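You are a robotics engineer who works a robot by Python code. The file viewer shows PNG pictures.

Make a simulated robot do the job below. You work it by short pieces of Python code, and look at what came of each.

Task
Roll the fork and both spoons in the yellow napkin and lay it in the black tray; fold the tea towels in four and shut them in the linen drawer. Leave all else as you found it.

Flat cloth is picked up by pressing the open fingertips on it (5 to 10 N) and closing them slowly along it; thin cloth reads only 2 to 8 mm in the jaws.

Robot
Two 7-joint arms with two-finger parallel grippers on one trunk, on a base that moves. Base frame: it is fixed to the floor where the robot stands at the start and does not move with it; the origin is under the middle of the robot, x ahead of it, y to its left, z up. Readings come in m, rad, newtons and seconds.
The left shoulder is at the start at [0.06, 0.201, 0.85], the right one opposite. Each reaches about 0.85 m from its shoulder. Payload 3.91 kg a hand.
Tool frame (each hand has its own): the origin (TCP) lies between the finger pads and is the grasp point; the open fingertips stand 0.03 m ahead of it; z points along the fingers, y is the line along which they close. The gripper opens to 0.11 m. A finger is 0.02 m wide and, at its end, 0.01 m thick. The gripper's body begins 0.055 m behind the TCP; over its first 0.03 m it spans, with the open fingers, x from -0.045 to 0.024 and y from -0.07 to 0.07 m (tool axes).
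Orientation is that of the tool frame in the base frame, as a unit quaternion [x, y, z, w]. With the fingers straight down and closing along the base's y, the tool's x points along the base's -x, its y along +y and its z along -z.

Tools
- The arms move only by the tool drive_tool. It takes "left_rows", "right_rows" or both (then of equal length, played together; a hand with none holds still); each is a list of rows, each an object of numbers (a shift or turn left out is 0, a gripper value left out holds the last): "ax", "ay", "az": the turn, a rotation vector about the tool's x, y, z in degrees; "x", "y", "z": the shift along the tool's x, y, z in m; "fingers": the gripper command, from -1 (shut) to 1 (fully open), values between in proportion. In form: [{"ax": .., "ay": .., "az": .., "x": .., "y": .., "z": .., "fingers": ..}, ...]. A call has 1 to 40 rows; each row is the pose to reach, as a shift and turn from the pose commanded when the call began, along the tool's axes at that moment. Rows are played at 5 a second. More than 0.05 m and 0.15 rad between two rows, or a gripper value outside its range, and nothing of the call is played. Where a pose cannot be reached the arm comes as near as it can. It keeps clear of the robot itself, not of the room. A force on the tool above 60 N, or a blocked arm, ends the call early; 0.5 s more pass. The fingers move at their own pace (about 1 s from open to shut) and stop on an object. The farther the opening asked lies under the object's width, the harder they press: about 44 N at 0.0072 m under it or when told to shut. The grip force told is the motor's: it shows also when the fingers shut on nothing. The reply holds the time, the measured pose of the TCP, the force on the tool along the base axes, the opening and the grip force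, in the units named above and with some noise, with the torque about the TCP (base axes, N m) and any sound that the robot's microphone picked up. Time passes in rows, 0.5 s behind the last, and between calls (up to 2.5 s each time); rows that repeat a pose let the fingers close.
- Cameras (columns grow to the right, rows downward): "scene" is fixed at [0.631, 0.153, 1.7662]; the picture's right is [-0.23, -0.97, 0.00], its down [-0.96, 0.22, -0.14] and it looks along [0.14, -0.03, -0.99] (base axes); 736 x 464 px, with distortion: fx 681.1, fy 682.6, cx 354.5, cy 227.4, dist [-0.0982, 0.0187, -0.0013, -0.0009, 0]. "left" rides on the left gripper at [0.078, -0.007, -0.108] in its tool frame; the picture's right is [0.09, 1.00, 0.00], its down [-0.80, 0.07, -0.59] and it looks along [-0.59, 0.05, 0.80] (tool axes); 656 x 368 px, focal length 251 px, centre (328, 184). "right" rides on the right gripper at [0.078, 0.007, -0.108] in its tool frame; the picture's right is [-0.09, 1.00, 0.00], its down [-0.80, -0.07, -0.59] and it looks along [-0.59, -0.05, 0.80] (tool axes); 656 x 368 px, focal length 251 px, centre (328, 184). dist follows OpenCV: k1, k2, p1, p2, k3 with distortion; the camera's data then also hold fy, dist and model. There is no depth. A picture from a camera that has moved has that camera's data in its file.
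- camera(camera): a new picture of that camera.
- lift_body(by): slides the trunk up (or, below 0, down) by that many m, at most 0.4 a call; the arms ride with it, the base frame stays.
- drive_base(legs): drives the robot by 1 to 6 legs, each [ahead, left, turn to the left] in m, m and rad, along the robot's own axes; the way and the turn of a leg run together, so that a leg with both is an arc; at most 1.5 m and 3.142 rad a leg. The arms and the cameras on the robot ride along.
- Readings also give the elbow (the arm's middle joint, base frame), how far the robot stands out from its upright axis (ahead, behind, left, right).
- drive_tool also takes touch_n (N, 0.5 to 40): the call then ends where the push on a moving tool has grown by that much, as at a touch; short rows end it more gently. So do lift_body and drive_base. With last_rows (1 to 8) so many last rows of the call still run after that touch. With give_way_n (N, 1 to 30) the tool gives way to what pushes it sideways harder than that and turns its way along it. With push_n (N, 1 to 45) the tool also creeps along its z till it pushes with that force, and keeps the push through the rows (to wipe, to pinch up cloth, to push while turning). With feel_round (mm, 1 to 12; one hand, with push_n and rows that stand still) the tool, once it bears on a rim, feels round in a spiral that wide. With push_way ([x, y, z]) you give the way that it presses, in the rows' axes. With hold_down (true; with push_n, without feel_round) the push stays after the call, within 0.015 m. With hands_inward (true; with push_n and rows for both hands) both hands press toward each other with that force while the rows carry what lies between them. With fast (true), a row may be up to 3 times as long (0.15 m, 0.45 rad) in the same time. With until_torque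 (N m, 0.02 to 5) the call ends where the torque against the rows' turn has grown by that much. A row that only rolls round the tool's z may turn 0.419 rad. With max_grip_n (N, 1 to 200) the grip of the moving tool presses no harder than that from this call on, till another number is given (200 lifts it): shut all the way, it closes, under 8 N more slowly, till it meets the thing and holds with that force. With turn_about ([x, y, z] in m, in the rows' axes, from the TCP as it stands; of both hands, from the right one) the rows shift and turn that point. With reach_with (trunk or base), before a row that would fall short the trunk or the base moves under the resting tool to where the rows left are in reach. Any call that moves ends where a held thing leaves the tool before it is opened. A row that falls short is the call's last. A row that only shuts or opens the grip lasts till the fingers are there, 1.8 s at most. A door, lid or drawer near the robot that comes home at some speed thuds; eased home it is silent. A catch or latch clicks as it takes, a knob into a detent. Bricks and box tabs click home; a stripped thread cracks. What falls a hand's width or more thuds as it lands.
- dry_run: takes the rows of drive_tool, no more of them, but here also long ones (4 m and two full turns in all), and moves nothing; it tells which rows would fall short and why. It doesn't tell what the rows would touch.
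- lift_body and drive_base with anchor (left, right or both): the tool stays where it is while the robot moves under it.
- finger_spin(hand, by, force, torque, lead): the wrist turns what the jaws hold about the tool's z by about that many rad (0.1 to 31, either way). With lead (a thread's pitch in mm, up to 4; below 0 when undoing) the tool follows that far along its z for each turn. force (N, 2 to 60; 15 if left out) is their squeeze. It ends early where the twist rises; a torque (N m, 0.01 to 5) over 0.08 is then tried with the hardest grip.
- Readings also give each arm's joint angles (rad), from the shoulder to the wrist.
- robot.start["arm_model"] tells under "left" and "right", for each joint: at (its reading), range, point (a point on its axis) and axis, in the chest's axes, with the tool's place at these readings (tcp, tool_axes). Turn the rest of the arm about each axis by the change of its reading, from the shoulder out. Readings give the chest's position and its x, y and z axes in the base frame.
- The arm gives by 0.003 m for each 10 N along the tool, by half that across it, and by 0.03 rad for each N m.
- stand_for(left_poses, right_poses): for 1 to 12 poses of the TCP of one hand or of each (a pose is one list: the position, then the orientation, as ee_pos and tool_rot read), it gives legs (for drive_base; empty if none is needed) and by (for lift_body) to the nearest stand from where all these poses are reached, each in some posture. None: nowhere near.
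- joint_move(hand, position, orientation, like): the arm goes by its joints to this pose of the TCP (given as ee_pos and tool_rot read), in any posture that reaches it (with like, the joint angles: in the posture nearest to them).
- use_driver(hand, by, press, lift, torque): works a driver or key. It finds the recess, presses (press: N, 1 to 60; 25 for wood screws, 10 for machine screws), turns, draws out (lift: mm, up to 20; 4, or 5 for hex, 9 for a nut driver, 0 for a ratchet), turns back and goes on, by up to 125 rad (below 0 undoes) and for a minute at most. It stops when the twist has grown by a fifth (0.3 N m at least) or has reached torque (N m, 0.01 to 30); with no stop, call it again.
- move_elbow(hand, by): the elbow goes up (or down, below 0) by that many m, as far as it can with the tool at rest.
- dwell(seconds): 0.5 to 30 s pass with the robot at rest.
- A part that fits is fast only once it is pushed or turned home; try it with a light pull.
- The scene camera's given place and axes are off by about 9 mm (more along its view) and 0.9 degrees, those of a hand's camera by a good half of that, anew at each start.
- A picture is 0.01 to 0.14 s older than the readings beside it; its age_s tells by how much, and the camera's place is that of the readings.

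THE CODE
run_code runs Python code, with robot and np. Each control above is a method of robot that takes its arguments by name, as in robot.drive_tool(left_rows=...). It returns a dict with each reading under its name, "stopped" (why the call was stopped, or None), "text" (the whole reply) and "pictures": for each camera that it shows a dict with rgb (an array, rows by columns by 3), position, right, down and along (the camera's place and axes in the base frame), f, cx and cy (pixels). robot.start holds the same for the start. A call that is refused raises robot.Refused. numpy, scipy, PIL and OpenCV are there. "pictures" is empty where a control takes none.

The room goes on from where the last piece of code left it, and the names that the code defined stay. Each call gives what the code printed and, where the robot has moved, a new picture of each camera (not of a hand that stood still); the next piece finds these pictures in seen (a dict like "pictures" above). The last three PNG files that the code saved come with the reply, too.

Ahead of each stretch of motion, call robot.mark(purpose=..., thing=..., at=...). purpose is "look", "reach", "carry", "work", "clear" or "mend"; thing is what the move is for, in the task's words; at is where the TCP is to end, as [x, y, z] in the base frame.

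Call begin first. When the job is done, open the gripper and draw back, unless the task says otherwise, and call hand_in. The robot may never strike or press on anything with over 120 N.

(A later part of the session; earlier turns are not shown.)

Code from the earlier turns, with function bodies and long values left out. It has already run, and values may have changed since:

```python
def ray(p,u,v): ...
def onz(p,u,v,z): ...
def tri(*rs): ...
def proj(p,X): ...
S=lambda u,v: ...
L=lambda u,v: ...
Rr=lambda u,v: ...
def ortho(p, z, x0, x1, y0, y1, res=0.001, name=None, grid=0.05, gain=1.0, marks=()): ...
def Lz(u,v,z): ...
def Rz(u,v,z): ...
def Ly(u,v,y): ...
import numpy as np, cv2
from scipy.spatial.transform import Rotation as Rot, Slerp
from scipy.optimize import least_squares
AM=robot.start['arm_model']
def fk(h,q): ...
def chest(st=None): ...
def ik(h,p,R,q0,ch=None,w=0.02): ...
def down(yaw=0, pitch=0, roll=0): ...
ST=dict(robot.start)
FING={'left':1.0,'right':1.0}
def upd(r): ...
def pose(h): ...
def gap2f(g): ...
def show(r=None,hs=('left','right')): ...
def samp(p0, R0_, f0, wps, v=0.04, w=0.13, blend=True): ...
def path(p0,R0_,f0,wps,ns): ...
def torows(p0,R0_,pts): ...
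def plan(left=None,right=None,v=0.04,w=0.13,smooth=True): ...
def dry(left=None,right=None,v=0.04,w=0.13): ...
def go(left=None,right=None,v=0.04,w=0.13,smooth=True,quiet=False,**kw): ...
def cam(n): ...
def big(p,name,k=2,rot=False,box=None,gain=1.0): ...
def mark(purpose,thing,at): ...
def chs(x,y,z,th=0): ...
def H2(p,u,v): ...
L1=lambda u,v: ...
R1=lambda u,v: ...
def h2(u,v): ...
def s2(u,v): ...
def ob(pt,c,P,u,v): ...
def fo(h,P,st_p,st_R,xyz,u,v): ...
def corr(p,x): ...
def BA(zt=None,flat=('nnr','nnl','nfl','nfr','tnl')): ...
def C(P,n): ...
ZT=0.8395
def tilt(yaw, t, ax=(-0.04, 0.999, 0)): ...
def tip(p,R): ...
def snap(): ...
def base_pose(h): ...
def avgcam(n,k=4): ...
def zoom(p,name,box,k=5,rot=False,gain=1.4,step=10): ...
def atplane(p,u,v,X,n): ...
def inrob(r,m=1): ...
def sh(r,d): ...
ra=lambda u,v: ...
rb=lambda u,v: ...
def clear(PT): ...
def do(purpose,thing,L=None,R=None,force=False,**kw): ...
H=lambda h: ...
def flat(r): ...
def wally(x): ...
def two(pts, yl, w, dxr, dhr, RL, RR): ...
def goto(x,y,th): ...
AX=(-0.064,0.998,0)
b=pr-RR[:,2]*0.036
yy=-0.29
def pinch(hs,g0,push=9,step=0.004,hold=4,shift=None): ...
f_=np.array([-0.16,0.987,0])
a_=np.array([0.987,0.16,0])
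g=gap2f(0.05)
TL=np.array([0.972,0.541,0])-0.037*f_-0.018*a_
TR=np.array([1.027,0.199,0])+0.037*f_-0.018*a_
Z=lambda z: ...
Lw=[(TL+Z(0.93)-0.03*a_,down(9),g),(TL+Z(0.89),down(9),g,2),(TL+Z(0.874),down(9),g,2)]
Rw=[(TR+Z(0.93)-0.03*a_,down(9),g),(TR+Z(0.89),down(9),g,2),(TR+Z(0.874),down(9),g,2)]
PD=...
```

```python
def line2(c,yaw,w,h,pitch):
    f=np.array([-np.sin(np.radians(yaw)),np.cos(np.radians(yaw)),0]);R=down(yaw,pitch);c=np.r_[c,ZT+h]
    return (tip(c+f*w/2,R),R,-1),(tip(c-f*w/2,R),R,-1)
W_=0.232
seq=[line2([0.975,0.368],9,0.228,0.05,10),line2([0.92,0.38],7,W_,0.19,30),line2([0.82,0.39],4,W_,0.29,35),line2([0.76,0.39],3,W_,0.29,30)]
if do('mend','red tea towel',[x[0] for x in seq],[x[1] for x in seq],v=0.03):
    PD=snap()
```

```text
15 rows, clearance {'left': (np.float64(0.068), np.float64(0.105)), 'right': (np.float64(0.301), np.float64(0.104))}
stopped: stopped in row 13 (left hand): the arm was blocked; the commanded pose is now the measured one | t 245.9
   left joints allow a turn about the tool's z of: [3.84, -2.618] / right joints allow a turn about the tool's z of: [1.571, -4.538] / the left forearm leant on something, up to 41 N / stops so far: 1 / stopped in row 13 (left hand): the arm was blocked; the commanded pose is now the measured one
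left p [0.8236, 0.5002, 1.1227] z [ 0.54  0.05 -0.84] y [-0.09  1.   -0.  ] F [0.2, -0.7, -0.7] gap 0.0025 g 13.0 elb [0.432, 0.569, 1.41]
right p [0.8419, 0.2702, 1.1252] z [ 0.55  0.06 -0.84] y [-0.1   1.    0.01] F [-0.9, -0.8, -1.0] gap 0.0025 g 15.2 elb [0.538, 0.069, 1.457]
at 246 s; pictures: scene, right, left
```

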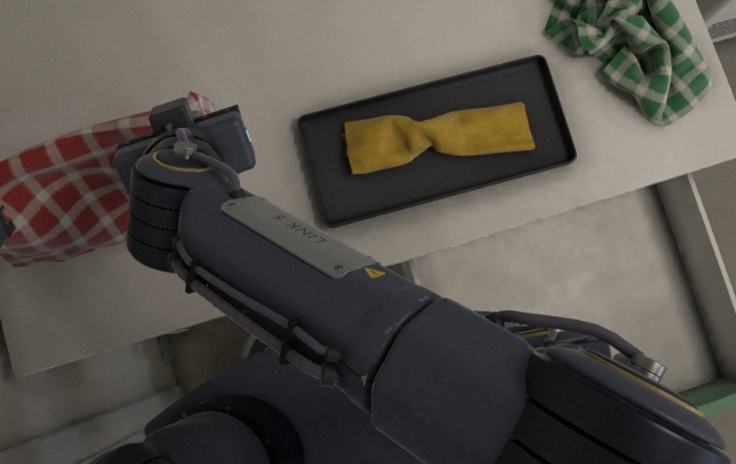

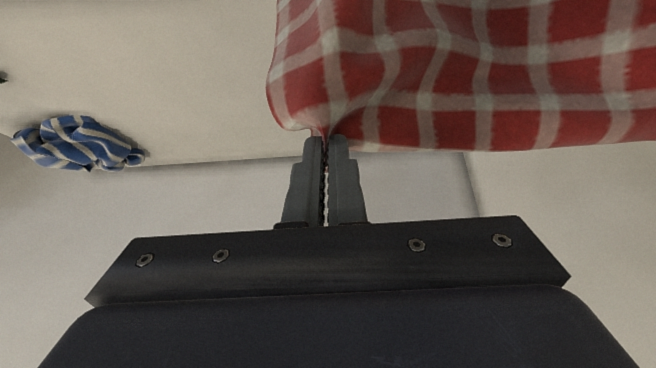

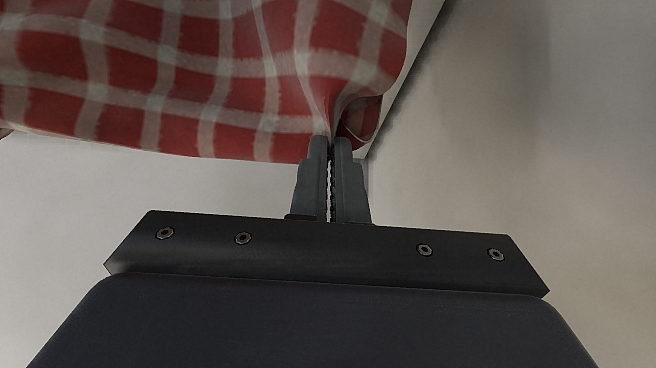

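```python
print(ST['left_joint angles'])
def elbow_circle(h,p,R,st=None):
    c,Cc=chest(st);m=AM[h];S=Cc@np.array(m['point'][1])+c
    l1=np.linalg.norm(np.array(m['point'][3])-np.array(m['point'][1]));l2=np.linalg.norm(np.array(m['point'][5])-np.array(m['point'][3]))
    Wp=np.array(p)-R[:,2]*0.205;d=np.linalg.norm(Wp-S);u=(Wp-S)/d
    a=(l1*l1-l2*l2+d*d)/(2*d);r=np.sqrt(max(l1*l1-a*a,0));up=np.array([0,0,1.])-u*u[2];up/=np.linalg.norm(up)
    return S+a*u,r,up,np.cross(up,u),d
c_,r_,up_,sd_,d_=elbow_circle('left',*pose('left'))
print(d_,[np.round(c_+r_*(np.cos(t)*up_+np.sin(t)*sd_),3) for t in np.radians([0,10,20,30,40])])
mark('mend','red tea towel',pose('left')[0])
r=upd(robot.move_elbow(hand='left',by=0.04));show(r);print(ST['left_joint angles'])
```

```text
[-0.955, -0.269, -0.897, 2.218, -0.92, 0.674, 0.559]
0.29123472441098297 [array([0.475, 0.384, 1.466]), array([0.456, 0.43 , 1.462]), array([0.443, 0.478, 1.452]), array([0.435, 0.525, 1.434]), array([0.433, 0.569, 1.41 ])]
stopped: None | t 248.1
   stops so far: 1
left p [0.8238, 0.5003, 1.1226] z [ 0.54  0.05 -0.84] y [-0.09  1.   -0.  ] F [0.1, -0.8, -0.8] gap 0.0025 g 14.0 elb [0.432, 0.569, 1.41]
right p [0.842, 0.2703, 1.1249] z [ 0.55  0.06 -0.84] y [-0.09  1.    0.01] F [-1.1, -0.8, -1.0] gap 0.0025 g 15.6 elb [0.539, 0.069, 1.457]
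[-0.955, -0.267, -0.899, 2.218, -0.92, 0.672, 0.557]
at 248 s; pictures: scene
```

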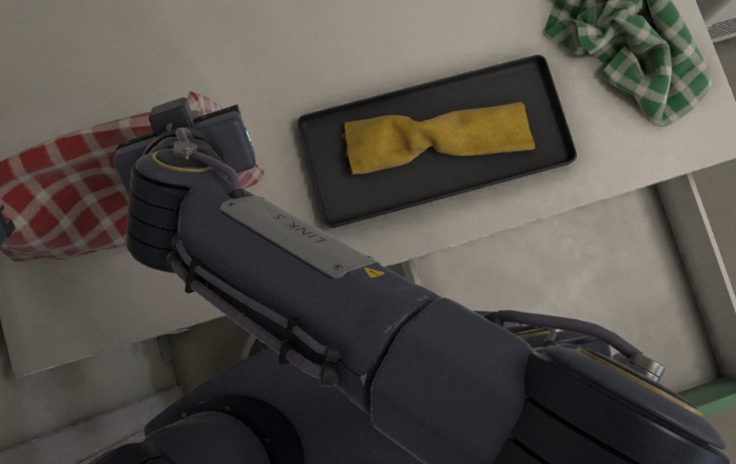

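```python
print(r['text'].split('\n')[-3:])
mark('mend','red tea towel',pose('left')[0]+[-0.03,-0.07,0])
goto(0.415,0.115,0.06);print(ST['left_joint angles'],ST['right_joint angles'])
```

```text
['chest position: [0.4471, 0.1885, 1.1286]', 'chest axes: [[0.9983, 0.0579, -0.0009], [-0.0579, 0.9983, -0.0011], [0.0008, 0.0011, 1.0]]', 'stops so far: 1']
stopped: None | t 249.7
   stops so far: 1
left p [0.7905, 0.4286, 1.1228] z [ 0.54  0.05 -0.84] y [-0.09  1.   -0.  ] F [0.1, -0.9, -0.8] gap 0.0025 g 14.1 elb [0.399, 0.497, 1.41]
right p [0.8088, 0.1987, 1.125] z [ 0.55  0.06 -0.84] y [-0.1   1.    0.01] F [-1.0, -0.5, -1.0] gap 0.0025 g 15.6 elb [0.506, -0.003, 1.457]
[0.4139, 0.1161, 0.066] [0.414, 0.1164, 1.1286]
[-0.955, -0.267, -0.899, 2.218, -0.92, 0.672, 0.557] [-1.435, 0.586, -0.672, 1.895, -0.473, 0.649, 1.103]
at 250 s; pictures: scene, right, left
```

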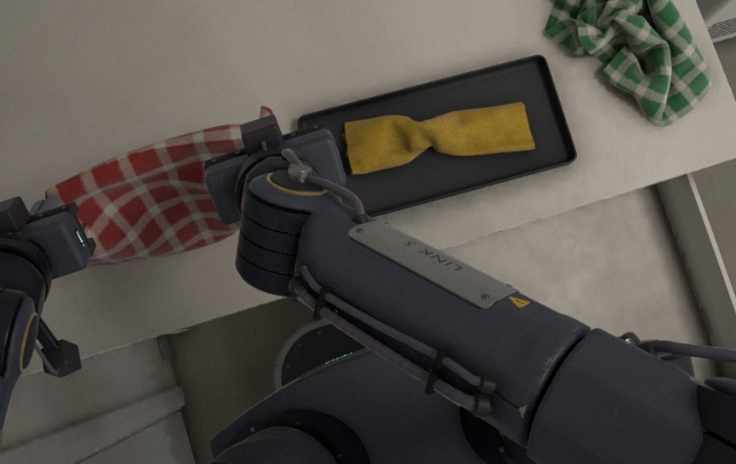

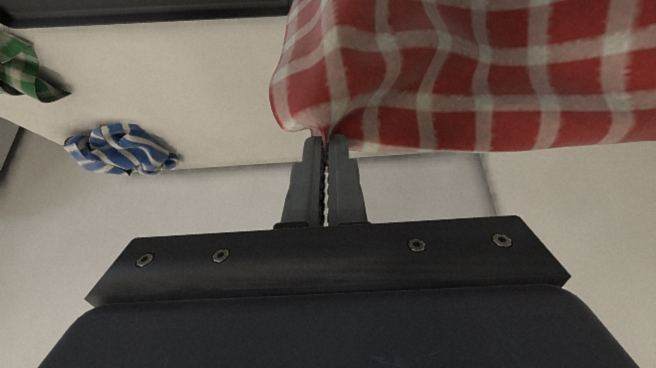

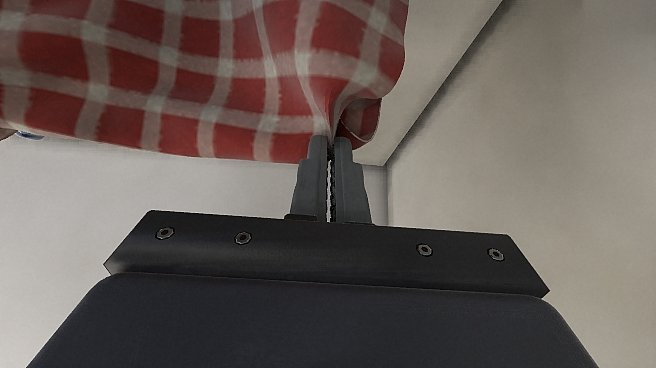

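```python
def jac(h,q):
    p,R,pts=fk(h,q);J=np.zeros((6,7))
    for i in range(7):
        dq=np.array(q,float);dq[i]+=1e-5;p2,R2,_=fk(h,dq)
        J[:3,i]=(p2-p)/1e-5;J[3:,i]=Rot.from_matrix(R2@R.T).as_rotvec()/1e-5
    return p,R,pts,J
def simarm(h,q,pts,ch=None,W=np.ones(7),sub=3):
    c,Cc=ch or chest();q=np.array(q,float);E=[];Q=[];rg=np.array(AM[h]['range'])
    for P,Qr,_ in pts:
        pl=Cc.T@(P-c);Rl=Cc.T@Qr
        for k in range(sub+2):
            p,R,pp,J=jac(h,q);e=np.r_[pl-p,Rot.from_matrix(Rl@R.T).as_rotvec()]/max(sub-k,1)
            Jw=J/W;q=np.clip(q+(Jw.T@np.linalg.solve(Jw@Jw.T+1e-4*np.eye(6),e))/W,rg[:,0],rg[:,1])
        E.append(Cc@fk(h,q)[2][3]+c);Q.append(q.copy())
    return np.array(E),np.array(Q)
def q_from(h,p,R,elb,q0,ch):
    c,Cc=ch
    def f(q):
        pp,RR,pts=fk(h,q);return np.r_[(Cc@pp+c-p)*10,Rot.from_matrix(Cc@RR@R.T).as_rotvec()*2,(Cc@pts[3]+c-elb)*3]
    return least_squares(f,q0).x
ch=chs(0.448,0.188,1.129,0.058)
q0=q_from('left',np.array([0.9647,0.4786,0.8724]),down(9),np.array([0.77,0.439,1.321]),np.array([0,0.9,-0.2,1.6,0,0.8,0]),ch);print(q0)
wps=[x[0] for x in seq[:2]]+[([0.8236,0.5002,1.1227],down(5,33),-1)]
pts=path(np.array([0.9647,0.4786,0.8724]),down(9),-1,wps,[2,6,4])
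E,Q=simarm('left',q0,pts,ch);print(np.round(np.c_[E,Q],2))
```

```text
[-0.1276  0.9798 -0.4429  1.4805  0.0265  0.6855 -0.0434]
[[ 0.75  0.44  1.34 -0.17  0.89 -0.46  1.59  0.01  0.58 -0.04]
 [ 0.73  0.44  1.37 -0.21  0.8  -0.48  1.7   0.    0.48 -0.04]
 [ 0.71  0.44  1.39 -0.24  0.71 -0.51  1.78 -0.02  0.43 -0.04]
 [ 0.68  0.44  1.41 -0.29  0.63 -0.54  1.86 -0.04  0.38 -0.04]
 [ 0.66  0.45  1.42 -0.34  0.54 -0.58  1.93 -0.07  0.34 -0.03]
 [ 0.63  0.45  1.43 -0.4   0.46 -0.63  1.99 -0.11  0.31 -0.02]
 [ 0.6   0.45  1.45 -0.48  0.37 -0.71  2.05 -0.16  0.28  0.  ]
 [ 0.57  0.46  1.45 -0.6   0.28 -0.81  2.1  -0.23  0.27  0.05]
 [ 0.54  0.47  1.46 -0.74  0.19 -0.93  2.14 -0.34  0.31  0.11]
 [ 0.5   0.49  1.45 -0.93  0.07 -1.07  2.17 -0.54  0.38  0.28]
 [ 0.46  0.54  1.43 -1.01 -0.12 -1.04  2.2  -0.82  0.53  0.49]
 [ 0.43  0.57  1.41 -0.97 -0.27 -0.91  2.22 -0.92  0.67  0.56]]
at 250 s; pictures: none, as the robot has not moved
```

```python
def elbcheck(PT,verbose=False):
    out={}
    for h in PT:
        E,Q=simarm(h,ST[h+'_joint angles'],PT[h])
        if verbose: print(h);print(np.round(np.c_[E,Q],2)[::2])
        w=min(wally(e[0])-e[1]-0.06 for e in E)
        out[h]=(round(float(w),3),round(float(E[:,2].min()-0.06-ZT),3),np.round(Q[-1],2).tolist())
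    return out
def do(purpose,thing,L=None,R=None,force=False,test=False,**kw):
    B,PT=plan(L,R,kw.get('v',0.04),kw.get('w',0.13))
    n=len(next(iter(PT.values())))
    cl={h:tuple(float(x) for x in c) for h,c in clear(PT).items()};ec=elbcheck(PT,test)
    d=robot.dry_run(**{h+'_rows':torows(*B[h],PT[h][:40]) for h in PT})
    bad='every row' not in d['text'] or min(min(c) for c in cl.values())<0.006 or min(e[0] for e in ec.values())<0.03
    if test or (bad and not force):
        print('NOT RUN',n,'rows:',d['text'],cl,ec);return None
    h=kw.pop('hand',None) or ('left' if L else 'right')
    mark(purpose,thing,PT[h][-1][0])
    print(n,'rows, clearance',cl,ec)
    return go(L,R,**kw)
seq=[line2([0.77,0.36],4,W_,0.275,22),line2([0.745,0.385],3,W_,0.245,15),line2([0.78,0.39],3,W_,0.195,14),line2([0.87,0.39],3,W_,0.115,12),line2([0.96,0.39],3,W_,0.04,6),line2([1.0,0.39],3,W_,0.012,3)]
do('mend','red tea towel',[x[0] for x in seq],[x[1] for x in seq],v=0.025,test=True)
```

```text
left
[[ 0.39  0.51  1.4  -0.96 -0.32 -0.91  2.17 -0.86  0.8   0.45]
 [ 0.37  0.52  1.38 -0.96 -0.4  -0.92  2.09 -0.79  1.01  0.29]
 [ 0.38  0.52  1.39 -1.   -0.37 -1.08  2.06 -0.74  1.06  0.15]
 [ 0.42  0.51  1.41 -1.22 -0.26 -1.43  2.05 -0.69  0.9   0.09]
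 [ 0.46  0.54  1.39 -1.68 -0.35 -1.85  2.   -0.84  0.87  0.21]
 [ 0.5   0.57  1.35 -1.92 -0.52 -2.03  1.92 -1.01  0.91  0.34]
 [ 0.55  0.59  1.32 -2.08 -0.66 -2.15  1.81 -1.11  0.94  0.4 ]
 [ 0.59  0.59  1.28 -2.21 -0.81 -2.22  1.65 -1.17  1.    0.4 ]
 [ 0.62  0.6   1.24 -2.25 -0.96 -2.25  1.47 -1.22  1.08  0.38]
 [ 0.64  0.6   1.19 -2.25 -1.12 -2.18  1.3  -1.31  1.2   0.35]
 [ 0.65  0.6   1.14 -2.25 -1.26 -2.08  1.13 -1.42  1.32  0.3 ]]
right
[[ 0.51 -0.    1.46 -1.41  0.59 -0.61  1.83 -0.4   0.75  1.07]
 [ 0.52  0.01  1.45 -1.38  0.63 -0.52  1.7  -0.27  0.93  1.03]
 [ 0.53  0.03  1.44 -1.33  0.71 -0.45  1.64 -0.15  0.98  1.01]
 [ 0.55  0.06  1.43 -1.27  0.79 -0.43  1.63 -0.14  0.91  0.98]
 [ 0.57  0.07  1.41 -1.18  0.87 -0.42  1.59 -0.12  0.85  0.93]
 [ 0.61  0.09  1.39 -1.07  0.97 -0.4   1.51 -0.11  0.81  0.87]
 [ 0.64  0.1   1.37 -0.97  1.06 -0.37  1.41 -0.1   0.79  0.81]
 [ 0.68  0.11  1.33 -0.86  1.17 -0.34  1.26 -0.08  0.84  0.74]
 [ 0.71  0.11  1.29 -0.75  1.29 -0.31  1.06 -0.07  0.91  0.67]
 [ 0.74  0.11  1.25 -0.66  1.41 -0.29  0.85 -0.06  1.02  0.62]
 [ 0.76  0.11  1.2  -0.58  1.55 -0.28  0.59 -0.05  1.15  0.57]]
NOT RUN 21 rows: every row is in reach {'left': (0.07, 0.093), 'right': (0.303, 0.093)} {'left': (-0.028, 0.24, [-2.25, -1.26, -2.08, 1.13, -1.42, 1.32, 0.3]), 'right': (0.472, 0.301, [-0.58, 1.55, -0.28, 0.59, -0.05, 1.15, 0.57])}
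at 252 s; pictures: scene
```

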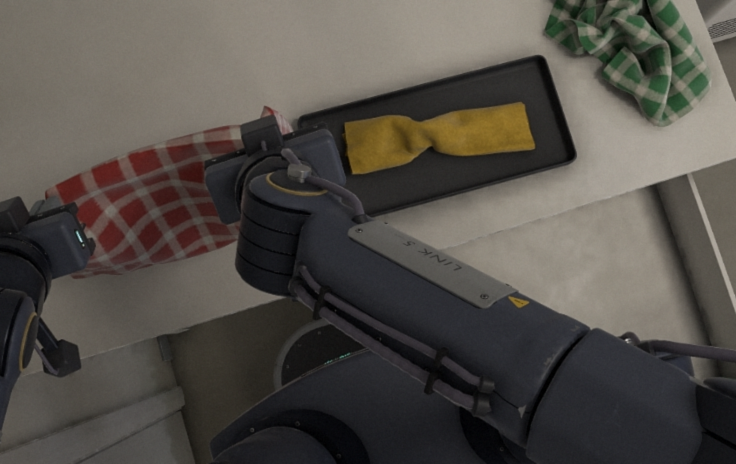

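```python
best=[]
tail=[line2([0.80,0.39],3,W_,0.205,5),line2([0.885,0.39],3,W_,0.12,5),line2([0.97,0.39],3,W_,0.04,3),line2([1.01,0.39],3,W_,0.012,0)]
for x1 in (0.85,0.89,0.93):
  for y1 in (0.29,0.315,0.34):
    for p1 in (33,15,0):
      for x2 in (0.77,0.80):
        sq=[line2([x1,y1],5,W_,0.265,p1),line2([(x1+x2)/2+0.01,0.375],4,W_,0.265,min(p1,5)),line2([x2,0.39],3,W_,0.24,3)]+tail
        B,PT=plan([x[0] for x in sq],[x[1] for x in sq],0.03)
        E,Q=simarm('left',ST['left_joint angles'],PT['left'],sub=2)
        best.append((round(min(wally(e[0])-e[1]-0.06 for e in E),3),x1,y1,p1,x2,np.round(Q[-1],2).tolist()))
for b_ in sorted(best,reverse=True)[:25]: print(b_)
```

```text
(np.float64(0.113), 0.93, 0.29, 0, 0.8, [-0.01, 1.18, -0.7, 0.97, 0.36, 1.02, -0.45])
(np.float64(0.113), 0.93, 0.29, 0, 0.77, [-0.01, 1.18, -0.7, 0.97, 0.36, 1.02, -0.45])
(np.float64(0.113), 0.89, 0.29, 15, 0.8, [-0.01, 1.18, -0.7, 0.97, 0.35, 1.02, -0.45])
(np.float64(0.113), 0.89, 0.29, 15, 0.77, [-0.01, 1.18, -0.7, 0.97, 0.36, 1.02, -0.45])
(np.float64(0.112), 0.93, 0.315, 0, 0.8, [-0.02, 1.19, -0.72, 0.97, 0.37, 1.02, -0.45])
(np.float64(0.112), 0.93, 0.315, 0, 0.77, [-0.02, 1.19, -0.72, 0.97, 0.37, 1.02, -0.45])
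(np.float64(0.111), 0.93, 0.34, 0, 0.8, [-0.02, 1.19, -0.73, 0.97, 0.39, 1.02, -0.46])
(np.float64(0.111), 0.93, 0.34, 0, 0.77, [-0.02, 1.19, -0.73, 0.97, 0.39, 1.02, -0.46])
(np.float64(0.111), 0.89, 0.315, 15, 0.8, [-0.02, 1.19, -0.72, 0.97, 0.38, 1.02, -0.46])
(np.float64(0.111), 0.89, 0.315, 15, 0.77, [-0.02, 1.19, -0.72, 0.97, 0.38, 1.02, -0.46])
(np.float64(0.109), 0.89, 0.34, 15, 0.8, [-0.03, 1.2, -0.75, 0.97, 0.41, 1.03, -0.47])
(np.float64(0.109), 0.89, 0.34, 15, 0.77, [-0.03, 1.2, -0.75, 0.97, 0.41, 1.03, -0.47])
(np.float64(0.1), 0.93, 0.29, 15, 0.8, [-0.01, 1.18, -0.68, 0.97, 0.33, 1.01, -0.43])
(np.float64(0.1), 0.93, 0.29, 15, 0.77, [-0.01, 1.18, -0.68, 0.97, 0.34, 1.02, -0.44])
(np.float64(0.1), 0.89, 0.29, 0, 0.8, [-0.01, 1.18, -0.7, 0.97, 0.36, 1.02, -0.45])
(np.float64(0.1), 0.89, 0.29, 0, 0.77, [-0.01, 1.18, -0.7, 0.97, 0.36, 1.02, -0.45])
(np.float64(0.099), 0.89, 0.315, 0, 0.8, [-0.02, 1.19, -0.71, 0.97, 0.37, 1.02, -0.45])
(np.float64(0.099), 0.89, 0.315, 0, 0.77, [-0.02, 1.19, -0.72, 0.97, 0.37, 1.02, -0.45])
(np.float64(0.098), 0.93, 0.315, 15, 0.8, [-0.01, 1.18, -0.7, 0.97, 0.35, 1.02, -0.44])
(np.float64(0.098), 0.93, 0.315, 15, 0.77, [-0.01, 1.18, -0.7, 0.97, 0.35, 1.02, -0.45])
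(np.float64(0.097), 0.93, 0.34, 15, 0.8, [-0.02, 1.19, -0.71, 0.97, 0.37, 1.02, -0.45])
(np.float64(0.097), 0.93, 0.34, 15, 0.77, [-0.02, 1.19, -0.71, 0.97, 0.37, 1.02, -0.45])
(np.float64(0.097), 0.93, 0.29, 33, 0.8, [0.01, 1.17, -0.63, 0.97, 0.28, 1.01, -0.41])
(np.float64(0.097), 0.93, 0.29, 33, 0.77, [0.01, 1.17, -0.64, 0.97, 0.29, 1.01, -0.42])
(np.float64(0.097), 0.89, 0.34, 0, 0.8, [-0.02, 1.19, -0.73, 0.97, 0.39, 1.02, -0.46])
at 252 s; pictures: none, as the robot has not moved
```

```python
sq=[line2([0.90,0.315],5,W_,0.265,12),line2([0.855,0.37],4,W_,0.27,5)]
B,PT=plan([x[0] for x in sq],[x[1] for x in sq],0.025);print(simarm('left',ST['left_joint angles'],PT['left'])[0][-1])
if do('mend','red tea towel',[x[0] for x in sq],[x[1] for x in sq],v=0.025):
    print(ST['left_joint angles'])
    if ST['left_joint angles'][1]>0.1:
        sq=[line2([0.79,0.39],3,W_,0.265,3),line2([0.765,0.39],3,W_,0.238,3)]+tail
        if do('mend','red tea towel',[x[0] for x in sq],[x[1] for x in sq],v=0.025):
            PD=snap()
            ortho(C(PD,'scene'),ZT+.003,0.70,1.14,0.1,0.65,res=0.0006,name='o.png',gain=1.6,grid=0.05);
```

```text
[0.5573 0.3671 1.4494]
7 rows, clearance {'left': (0.095, 0.317), 'right': (0.327, 0.319)} {'left': (0.102, 0.536, [-0.63, 0.37, -1.03, 1.59, 0.02, 1.14, -0.35]), 'right': (0.529, 0.512, [-0.97, 0.84, -0.36, 1.21, -0.06, 1.28, 0.69])}
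stopped: None | t 255.8
   left joints allow a turn about the tool's z of: [2.793, -3.142] / right joints allow a turn about the tool's z of: [2.793, -4.189] / stops so far: 1
left p [0.8441, 0.4861, 1.1388] z [ 0.09  0.01 -1.  ] y [-0.07  1.   -0.  ] F [-0.5, -0.8, -0.7] gap 0.0025 g 13.8 elb [0.555, 0.366, 1.45]
right p [0.8607, 0.2547, 1.1395] z [ 0.09  0.01 -1.  ] y [-0.07  1.   -0.  ] F [0.2, 0.4, -0.7] gap 0.0025 g 15.6 elb [0.62, 0.043, 1.412]
[-0.649, 0.365, -1.056, 1.604, 0.021, 1.138, -0.354]
20 rows, clearance {'left': (0.069, 0.095), 'right': (0.302, 0.095)} {'left': (0.155, 0.351, [-0.02, 1.18, -0.71, 0.98, 0.37, 1.02, -0.45]), 'right': (0.475, 0.264, [-0.53, 1.64, -0.29, 0.35, -0.01, 1.32, 0.54])}
stopped: None | t 260.7
   left joints allow a turn about the tool's z of: [2.967, -3.665] / right joints allow a turn about the tool's z of: [2.443, -3.665] / stops so far: 1
left p [1.0035, 0.5056, 0.8815] z [-0.  0. -1.] y [-0.05  1.    0.  ] F [-0.4, -0.2, 0.0] gap 0.0025 g 13.9 elb [0.769, 0.376, 1.255]
right p [1.0166, 0.2739, 0.881] z [ 0.  0. -1.] y [-0.05  1.    0.  ] F [0.2, 0.1, 0.0] gap 0.0025 g 15.6 elb [0.764, 0.103, 1.172]
at 261 s; pictures: scene, right, left, o.png
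```

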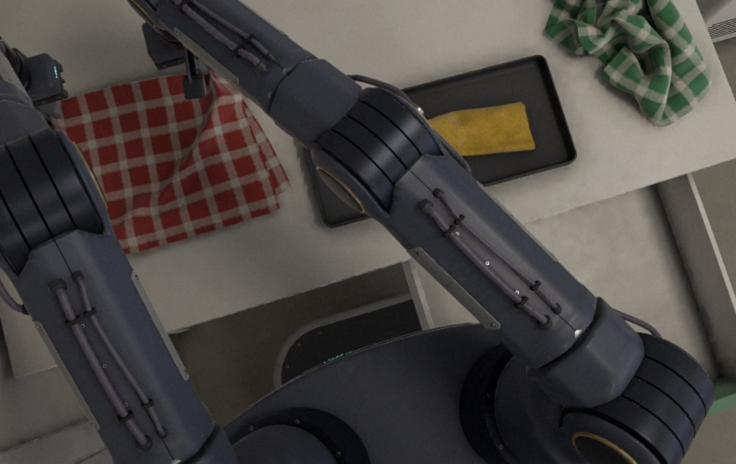

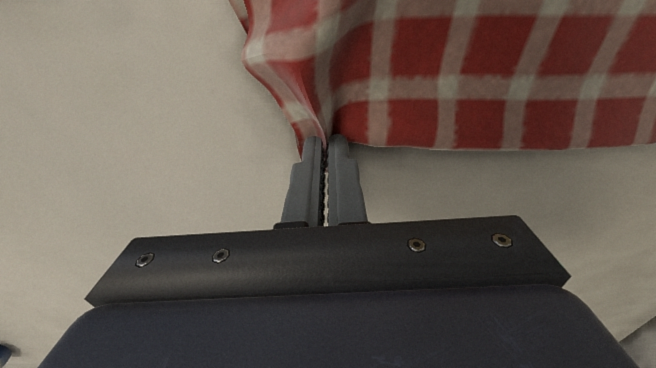

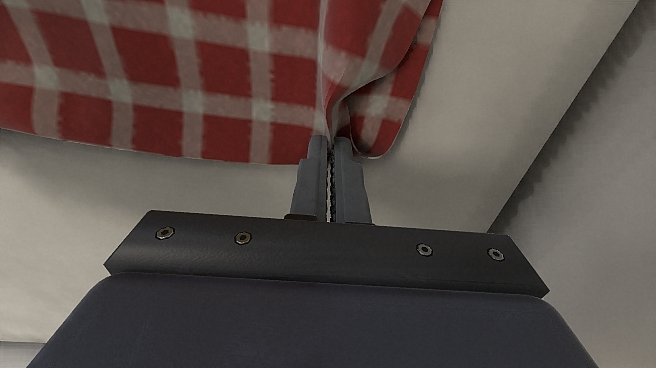

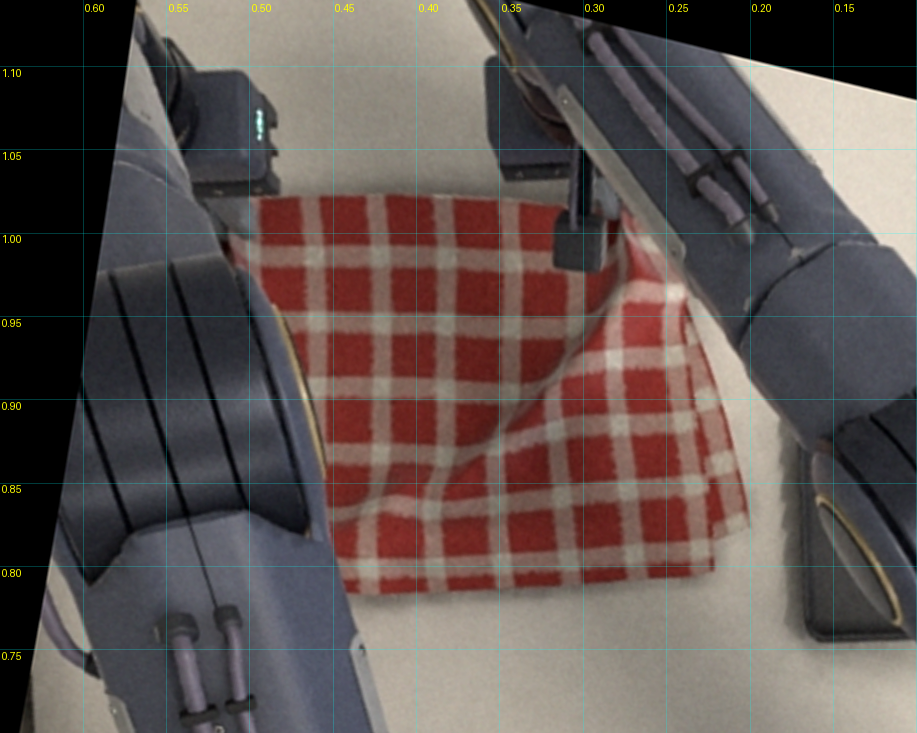

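```python
pl,RL=pose('left');pr,RR=pose('right');f_=RL[:,1]*[1,1,0]
zz=lambda p,z:np.r_[p[:2],z]
g=gap2f(0.046)
Lw=[(zz(pl,0.8725),None,-1,2),(zz(pl+0.022*f_,0.8725),None,g,4),(zz(pl+0.026*f_,0.92),None,g,2),([0.87,0.46,0.97],down(3),g),([0.76,0.41,0.96],down(3),gap2f(0.05))]
Rw=[(zz(pr,0.8725),None,-1,2),(zz(pr-0.022*f_,0.8725),None,g,4),(zz(pr-0.026*f_,0.92),None,g,2),([1.0,0.24,0.97],down(20,5),g),([0.98,0.20,0.98],down(45,10),gap2f(0.05))]
if do('work','red tea towel',Lw,Rw):
    PD=snap()
    ortho(C(PD,'scene'),ZT+.003,0.70,1.14,0.1,0.65,res=0.0006,name='o.png',gain=1.6,grid=0.05);
    ortho(C(PD,'left'),ZT+.003,0.70,1.14,0.1,0.65,res=0.0006,name='ol.png',gain=1.6,grid=0.05);
    ortho(C(PD,'right'),ZT+.003,0.70,1.14,0.1,0.65,res=0.0006,name='or.png',gain=1.4,grid=0.05);
```

```text
16 rows, clearance {'left': (0.061, 0.086), 'right': (0.317, 0.086)} {'left': (0.193, 0.342, [-0.58, 0.56, -0.93, 2.14, 0.2, 0.56, -0.42]), 'right': (0.479, 0.262, [-0.53, 1.05, -0.14, 1.2, -0.19, 0.88, -0.17])}
stopped: None | t 264.5
   left joints allow a turn about the tool's z of: [3.316, -4.363] / right joints allow a turn about the tool's z of: [3.84, -3.142] / stops so far: 1
left p [0.7608, 0.4097, 0.9612] z [ 0. -0. -1.] y [-0.05  1.   -0.  ] F [0.0, -0.3, -0.1] gap 0.0503 g 0.1 elb [0.611, 0.333, 1.432]
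right p [0.9803, 0.2, 0.9803] z [ 0.12  0.12 -0.99] y [-0.71  0.7  -0.  ] F [-0.4, 0.2, -1.0] gap 0.0495 g 0.0 elb [0.734, 0.013, 1.337]
at 265 s; pictures: scene, right, left, o.png, ol.png, or.png
```

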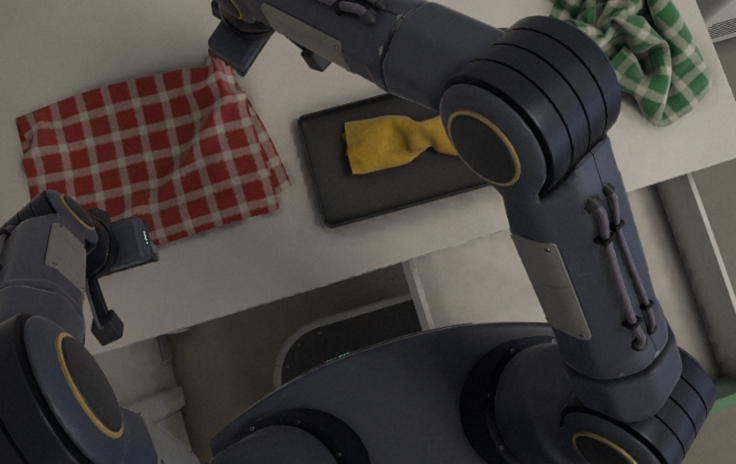

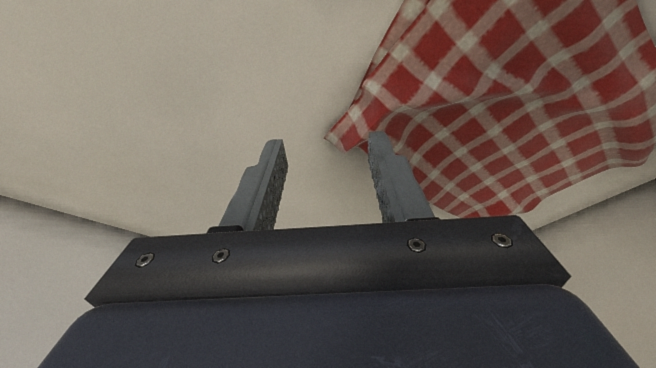

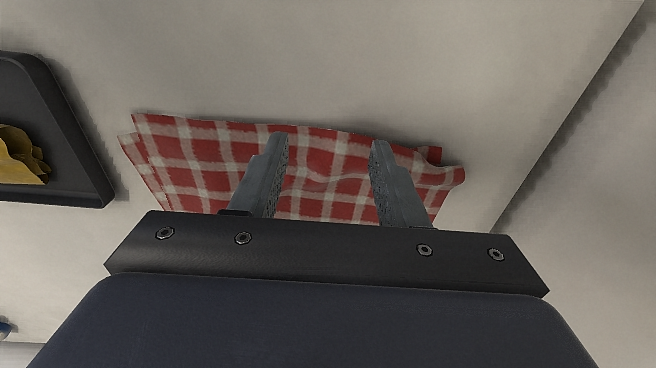

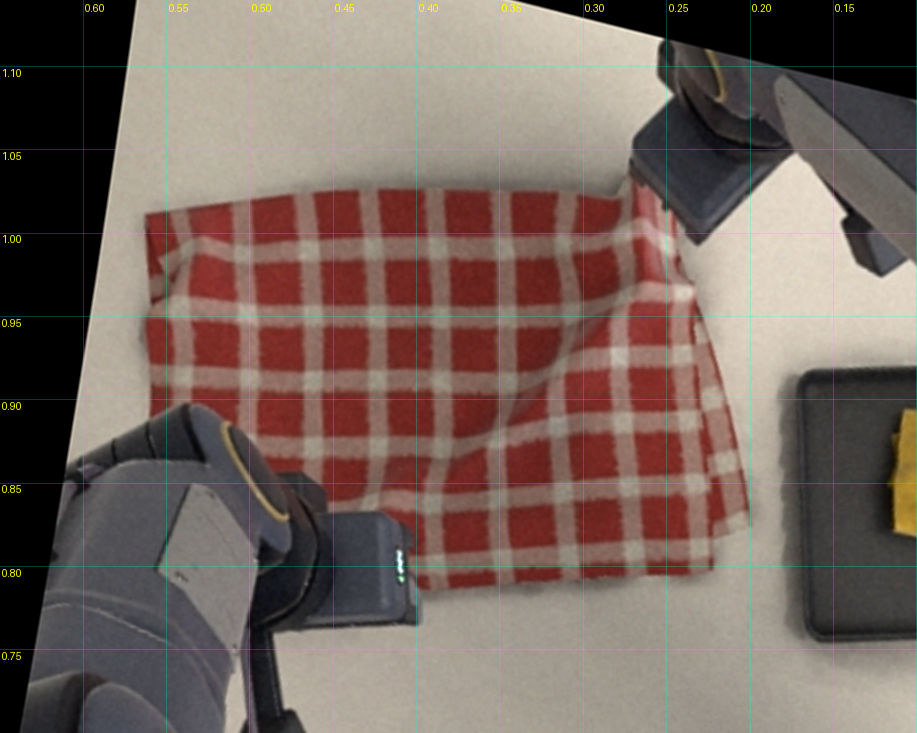

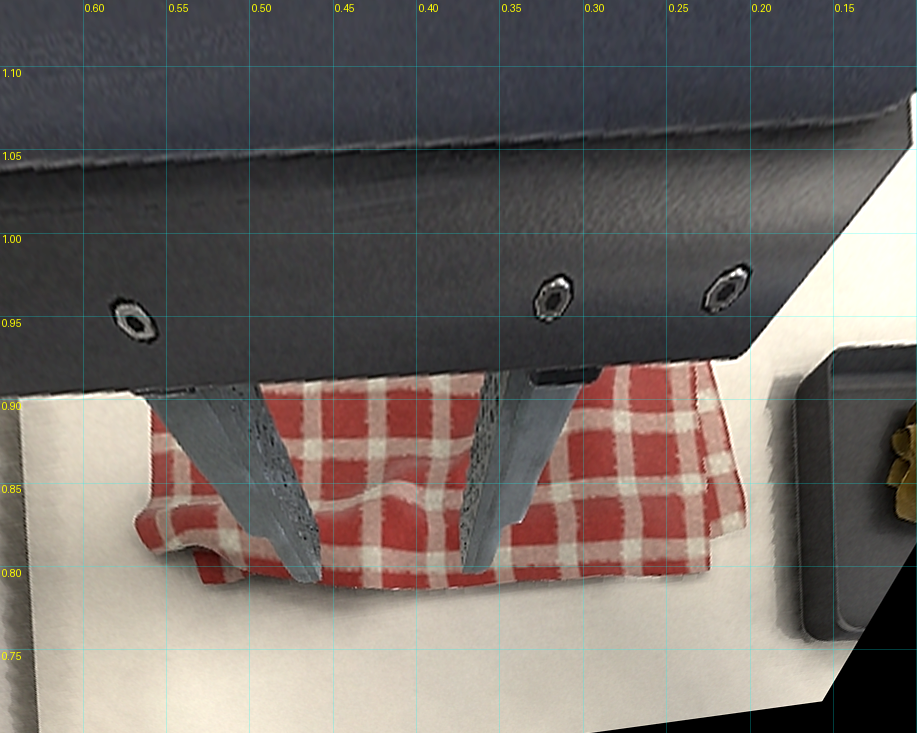

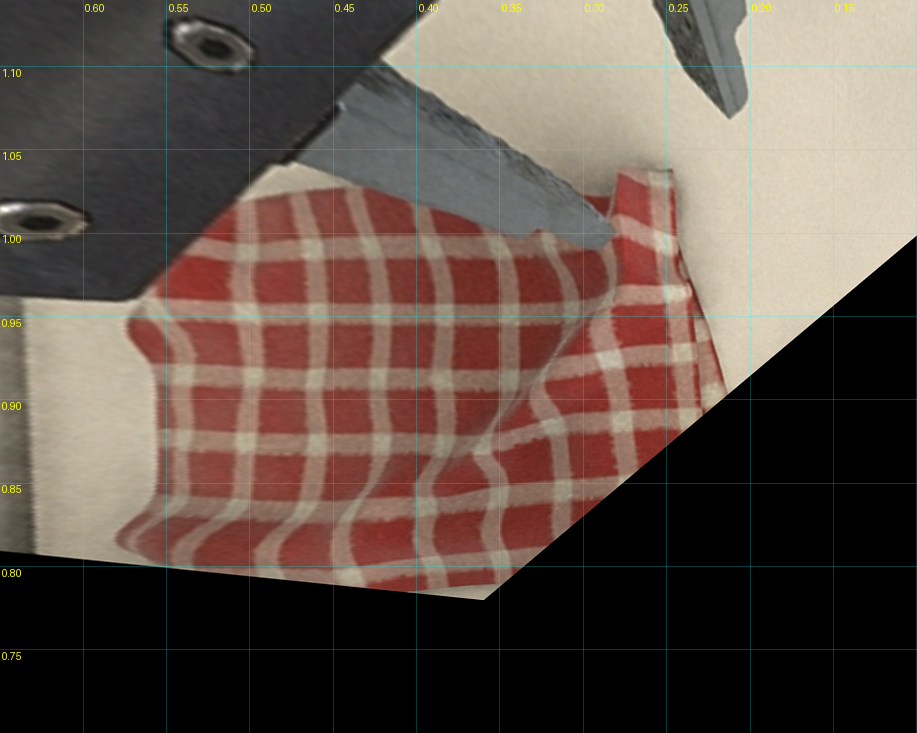

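```python
def segd(a,b,c,d):
    t=np.linspace(0,1,15)[:,None];return np.min(np.linalg.norm((a+(b-a)*t)[:,None]-(c+(d-c)*t)[None],axis=2))
def armgap(L,R,**kw):
    B,PT=plan(L,R,kw.get('v',0.04));E={h:simarm(h,ST[h+'_joint angles'],PT[h])[0] for h in PT};out=[]
    for i in range(len(PT['left'])):
        S={}
        for h in PT:
            P,Q,_=PT[h][i];Wp=P-Q[:,2]*0.205;S[h]=[(E[h][i],Wp),(Wp,P-Q[:,2]*0.06)]
        out.append(min(segd(*a,*b) for a in S['left'] for b in S['right']))
    return np.round(out,3)
g=gap2f(0.05);yw=2.5
TF=np.array([1.003,0.393,0]);TN=np.array([0.822,0.386,0])
Lw=[([0.88,0.45,0.98],down(yw),g),(TF+[-0.01,0.02,0.97],down(yw),g),(TF+Z(0.92),down(yw),g),(TF+Z(0.875),down(yw),g,3)]
Rw=[([0.89,0.19,0.98],down(25,4),g),([0.83,0.27,0.97],down(8),g),(TN+Z(0.92),down(yw),g),(TN+Z(0.875),down(yw),g,3)]
print(armgap(Lw,Rw));do('reach','red tea towel',Lw,Rw,test=True)
```

```text
[0.279 0.263 0.255 0.235 0.199 0.157 0.124 0.107 0.096 0.092 0.093 0.097
 0.101 0.104]
left
[[ 0.63  0.33  1.42 -0.54  0.61 -0.91  2.02  0.23  0.63 -0.45]
 [ 0.66  0.33  1.4  -0.44  0.7  -0.87  1.78  0.26  0.77 -0.46]
 [ 0.7   0.33  1.37 -0.37  0.84 -0.82  1.51  0.29  0.91 -0.42]
 [ 0.74  0.32  1.33 -0.31  1.02 -0.77  1.18  0.33  1.07 -0.32]
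 [ 0.75  0.31  1.31 -0.3   1.07 -0.76  1.17  0.35  1.03 -0.31]
 [ 0.76  0.31  1.3  -0.29  1.12 -0.74  1.15  0.37  0.99 -0.29]
 [ 0.77  0.31  1.28 -0.26  1.18 -0.72  1.15  0.38  0.94 -0.3 ]]
right
[[ 0.72  0.02  1.35 -0.57  1.02 -0.17  1.28 -0.18  0.87 -0.07]
 [ 0.7   0.03  1.37 -0.67  0.96 -0.24  1.43 -0.15  0.84  0.15]
 [ 0.68  0.05  1.37 -0.79  0.98 -0.28  1.48 -0.09  0.86  0.39]
 [ 0.66  0.09  1.36 -0.91  1.07 -0.3   1.4   0.    0.92  0.65]
 [ 0.66  0.13  1.33 -0.96  1.22 -0.28  1.22  0.04  0.97  0.76]
 [ 0.66  0.17  1.28 -0.98  1.4  -0.28  0.97  0.07  1.06  0.87]
 [ 0.66  0.18  1.26 -0.97  1.45 -0.28  0.96  0.07  1.01  0.87]]
NOT RUN 14 rows: every row is in reach {'left': (0.138, 0.089), 'right': (0.193, 0.089)} {'left': (0.242, 0.37, [-0.25, 1.2, -0.71, 1.14, 0.39, 0.92, -0.3]), 'right': (0.398, 0.352, [-0.97, 1.48, -0.27, 0.95, 0.07, 0.99, 0.87])}
at 265 s; pictures: scene
```

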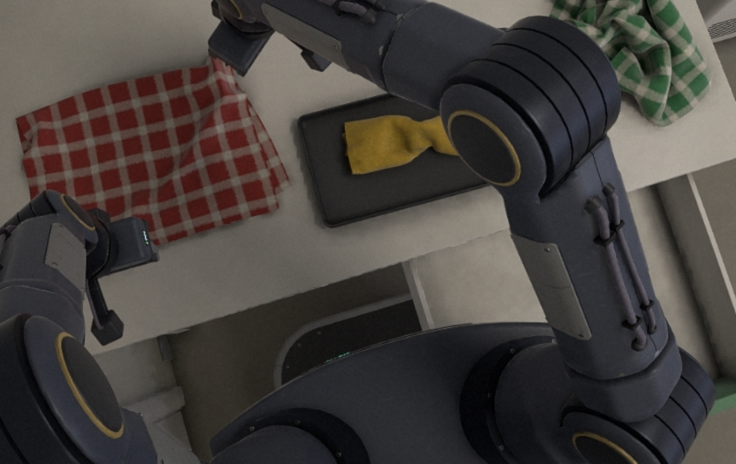

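```python
mark('reach','red tea towel',pose('right')[0]+[0.05,0.07,0])
goto(0.47,0.19,0.066)
Lw=[(TN+[0,0.02,0.95],down(yw),g),(TN+Z(0.91),down(yw),g),(TN+Z(0.875),down(yw),g,3)]
Rw=[(TF+[0.005,-0.04,0.96],down(12,3),g),(TF+Z(0.91),down(yw),g),(TF+Z(0.875),down(yw),g,3)]
print(armgap(Lw,Rw))
if armgap(Lw,Rw).min()>0.13 and do('reach','red tea towel',Lw,Rw):
    PD=snap()
    big(PD['left'],'l.png',3,True,box=(150,0,510,230),gain=1.5);big(PD['right'],'r.png',3,True,box=(150,0,510,230),gain=1.4)
```

```text
stopped: None | t 266.0
   stops so far: 1
left p [0.8173, 0.4833, 0.9604] z [ 0.   -0.01 -1.  ] y [-0.05  1.   -0.01] F [-0.1, -0.2, -0.1] gap 0.0503 g 0.0 elb [0.668, 0.406, 1.431]
right p [1.0371, 0.2737, 0.9802] z [ 0.12  0.12 -0.99] y [-0.71  0.71  0.  ] F [0.1, 0.3, -1.0] gap 0.0495 g 0.1 elb [0.79, 0.086, 1.337]
[0.469, 0.1843, 0.064] [0.4726, 0.1896, 1.1286]
[0.275 0.245 0.216 0.188 0.162 0.142 0.122 0.121 0.121 0.12 ]
at 266 s; pictures: scene, right, left
```

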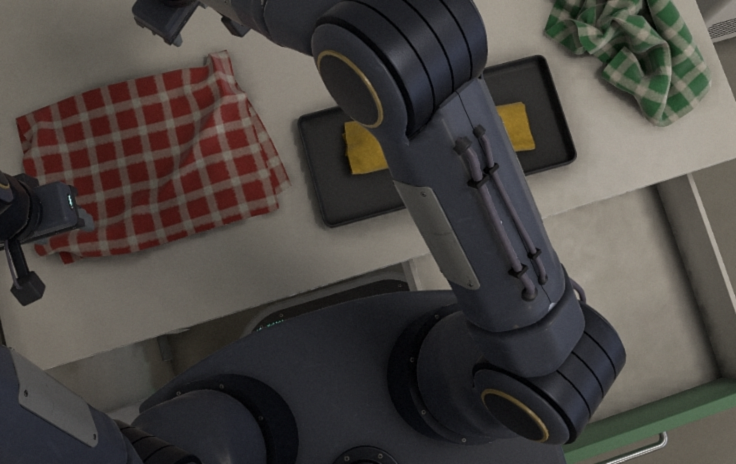

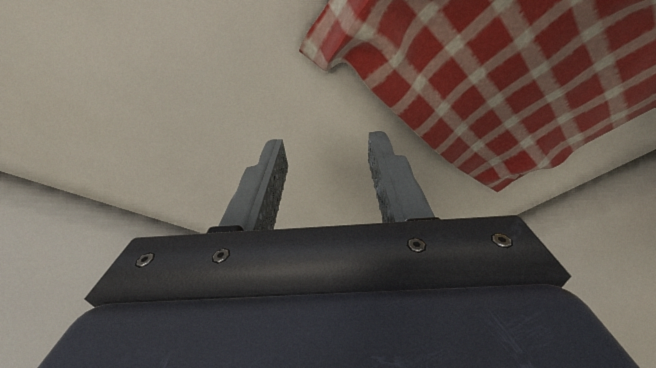

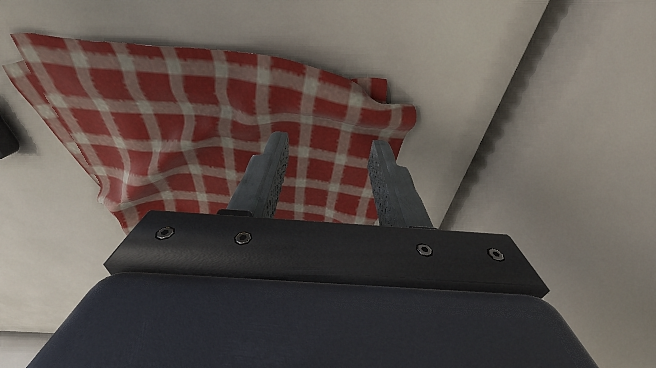

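```python
PD=snap()
TF=np.array([1.003,0.393,0]);TN=np.array([0.817,0.388,0])
ortho(C(PD,'scene'),ZT+.003,0.74,1.08,0.17,0.62,res=0.0005,name='o.png',gain=1.6,grid=0.05,marks=[TF,TN]);
RL=down(yw,5)
Lw=[(TN+[-0.01,0.02,0.95],RL,g),(tip(TN+Z(0.88),RL),RL,g),(tip(TN+Z(0.846),RL),RL,g,3)]
print(armgap(Lw,Rw));do('reach','red tea towel',Lw,Rw,test=True)
```

```text
[0.28  0.254 0.229 0.207 0.185 0.162 0.14  0.139 0.139 0.138]
left
[[ 0.67  0.4   1.43 -0.62  0.57 -0.93  2.17  0.23  0.52 -0.42]
 [ 0.66  0.39  1.43 -0.7   0.59 -0.91  2.23  0.27  0.44 -0.36]
 [ 0.66  0.37  1.44 -0.78  0.61 -0.88  2.28  0.31  0.37 -0.3 ]
 [ 0.7   0.36  1.41 -0.65  0.74 -0.7   2.26  0.4   0.23 -0.31]
 [ 0.73  0.37  1.39 -0.56  0.79 -0.61  2.25  0.42  0.15 -0.33]]
right
[[ 0.79  0.11  1.33 -0.57  1.09 -0.17  1.16 -0.16  0.92 -0.04]
 [ 0.78  0.14  1.32 -0.66  1.18 -0.23  1.06 -0.11  0.99  0.23]
 [ 0.78  0.17  1.29 -0.72  1.28 -0.27  0.94 -0.05  1.1   0.48]
 [ 0.79  0.2   1.23 -0.72  1.48 -0.28  0.7   0.    1.18  0.67]
 [ 0.79  0.21  1.22 -0.7   1.52 -0.28  0.69  0.    1.15  0.67]]
NOT RUN 10 rows: every row is in reach {'left': (0.11, 0.087), 'right': (0.197, 0.089)} {'left': (0.177, 0.487, [-0.51, 0.82, -0.57, 2.25, 0.43, 0.11, -0.34]), 'right': (0.378, 0.313, [-0.7, 1.54, -0.28, 0.69, 0.01, 1.13, 0.67])}
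at 266 s; pictures: scene, o.png
```

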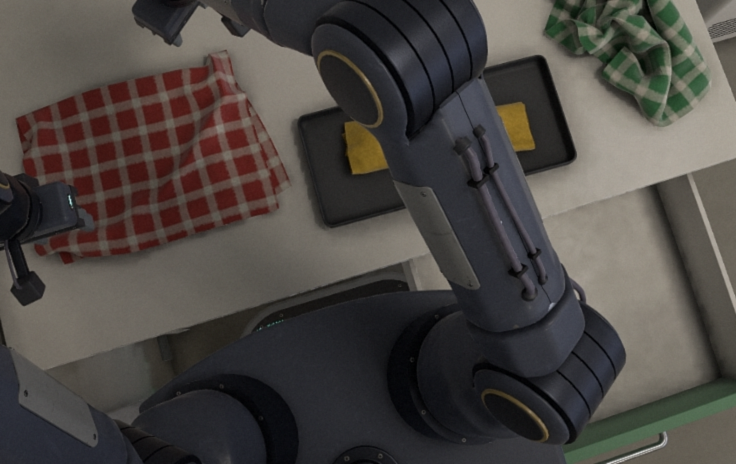

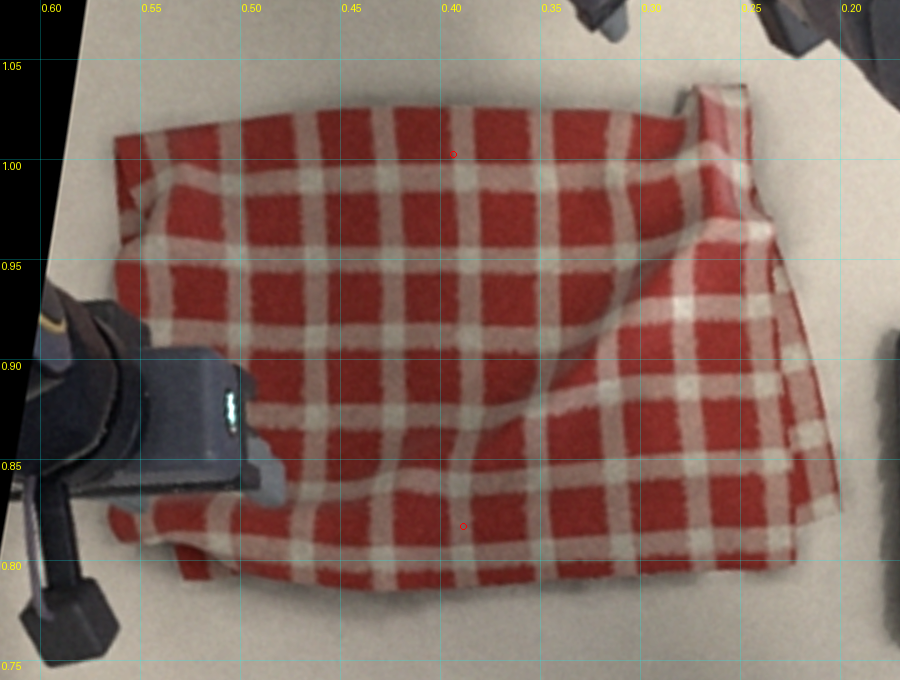

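```python
TF=np.array([1.006,0.393,0]);TN=np.array([0.824,0.387,0]);RL=down(yw,4)
Lw=[(TN+[-0.012,0.02,0.95],RL,g),(tip(TN+Z(0.88),RL),RL,g),(tip(TN+Z(0.846),RL),RL,g,3)]
Rw=[(TF+[0.005,-0.04,0.96],down(12,3),g),(TF+Z(0.91),down(yw),g),(TF+Z(0.875),down(yw),g,3)]
print(armgap(Lw,Rw))
if do('reach','red tea towel',Lw,Rw):
    r=pinch(('left','right'),0.05)
    PD=snap()
    big(PD['left'],'l.png',4,True,box=(200,40,460,230),gain=1.6);big(PD['right'],'r.png',4,True,box=(200,40,460,230),gain=1.4)
```

```text
[0.279 0.252 0.227 0.203 0.18  0.156 0.133 0.133 0.132 0.132]
10 rows, clearance {'left': (0.11, 0.087), 'right': (0.197, 0.089)} {'left': (0.178, 0.485, [-0.53, 0.84, -0.59, 2.21, 0.43, 0.17, -0.34]), 'right': (0.378, 0.31, [-0.69, 1.55, -0.28, 0.67, 0.0, 1.14, 0.67])}
stopped: None | t 268.4
   left joints allow a turn about the tool's z of: [4.189, -2.618] / right joints allow a turn about the tool's z of: [2.443, -3.84] / stops so far: 1
left p [0.8212, 0.3868, 0.8755] z [ 0.07  0.01 -1.  ] y [-0.05  1.    0.  ] F [-0.3, -0.5, -0.2] gap 0.0503 g 0.0 elb [0.737, 0.366, 1.385]
right p [1.0056, 0.3928, 0.8745] z [ 0. -0. -1.] y [-0.05  1.   -0.  ] F [0.2, 0.3, -0.5] gap 0.0495 g 0.0 elb [0.789, 0.206, 1.2109]
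stopped: None | t 277.1
   left joints allow a turn about the tool's z of: [4.189, -2.793] / right joints allow a turn about the tool's z of: [2.443, -3.84] / stops so far: 1
left p [0.8225, 0.3858, 0.8732] z [ 0.07  0.01 -1.  ] y [-0.04  1.    0.  ] F [-0.2, -1.0, 6.0] gap 0.0105 g 39.5 elb [0.74, 0.365, 1.382]
right p [1.0062, 0.3929, 0.8719] z [ 0.01 -0.   -1.  ] y [-0.05  1.   -0.  ] F [0.0, -2.1, 9.5] gap 0.0032 g 11.7 elb [0.79, 0.207, 1.208]
at 277 s; pictures: scene, right, left, l.png, r.png
```

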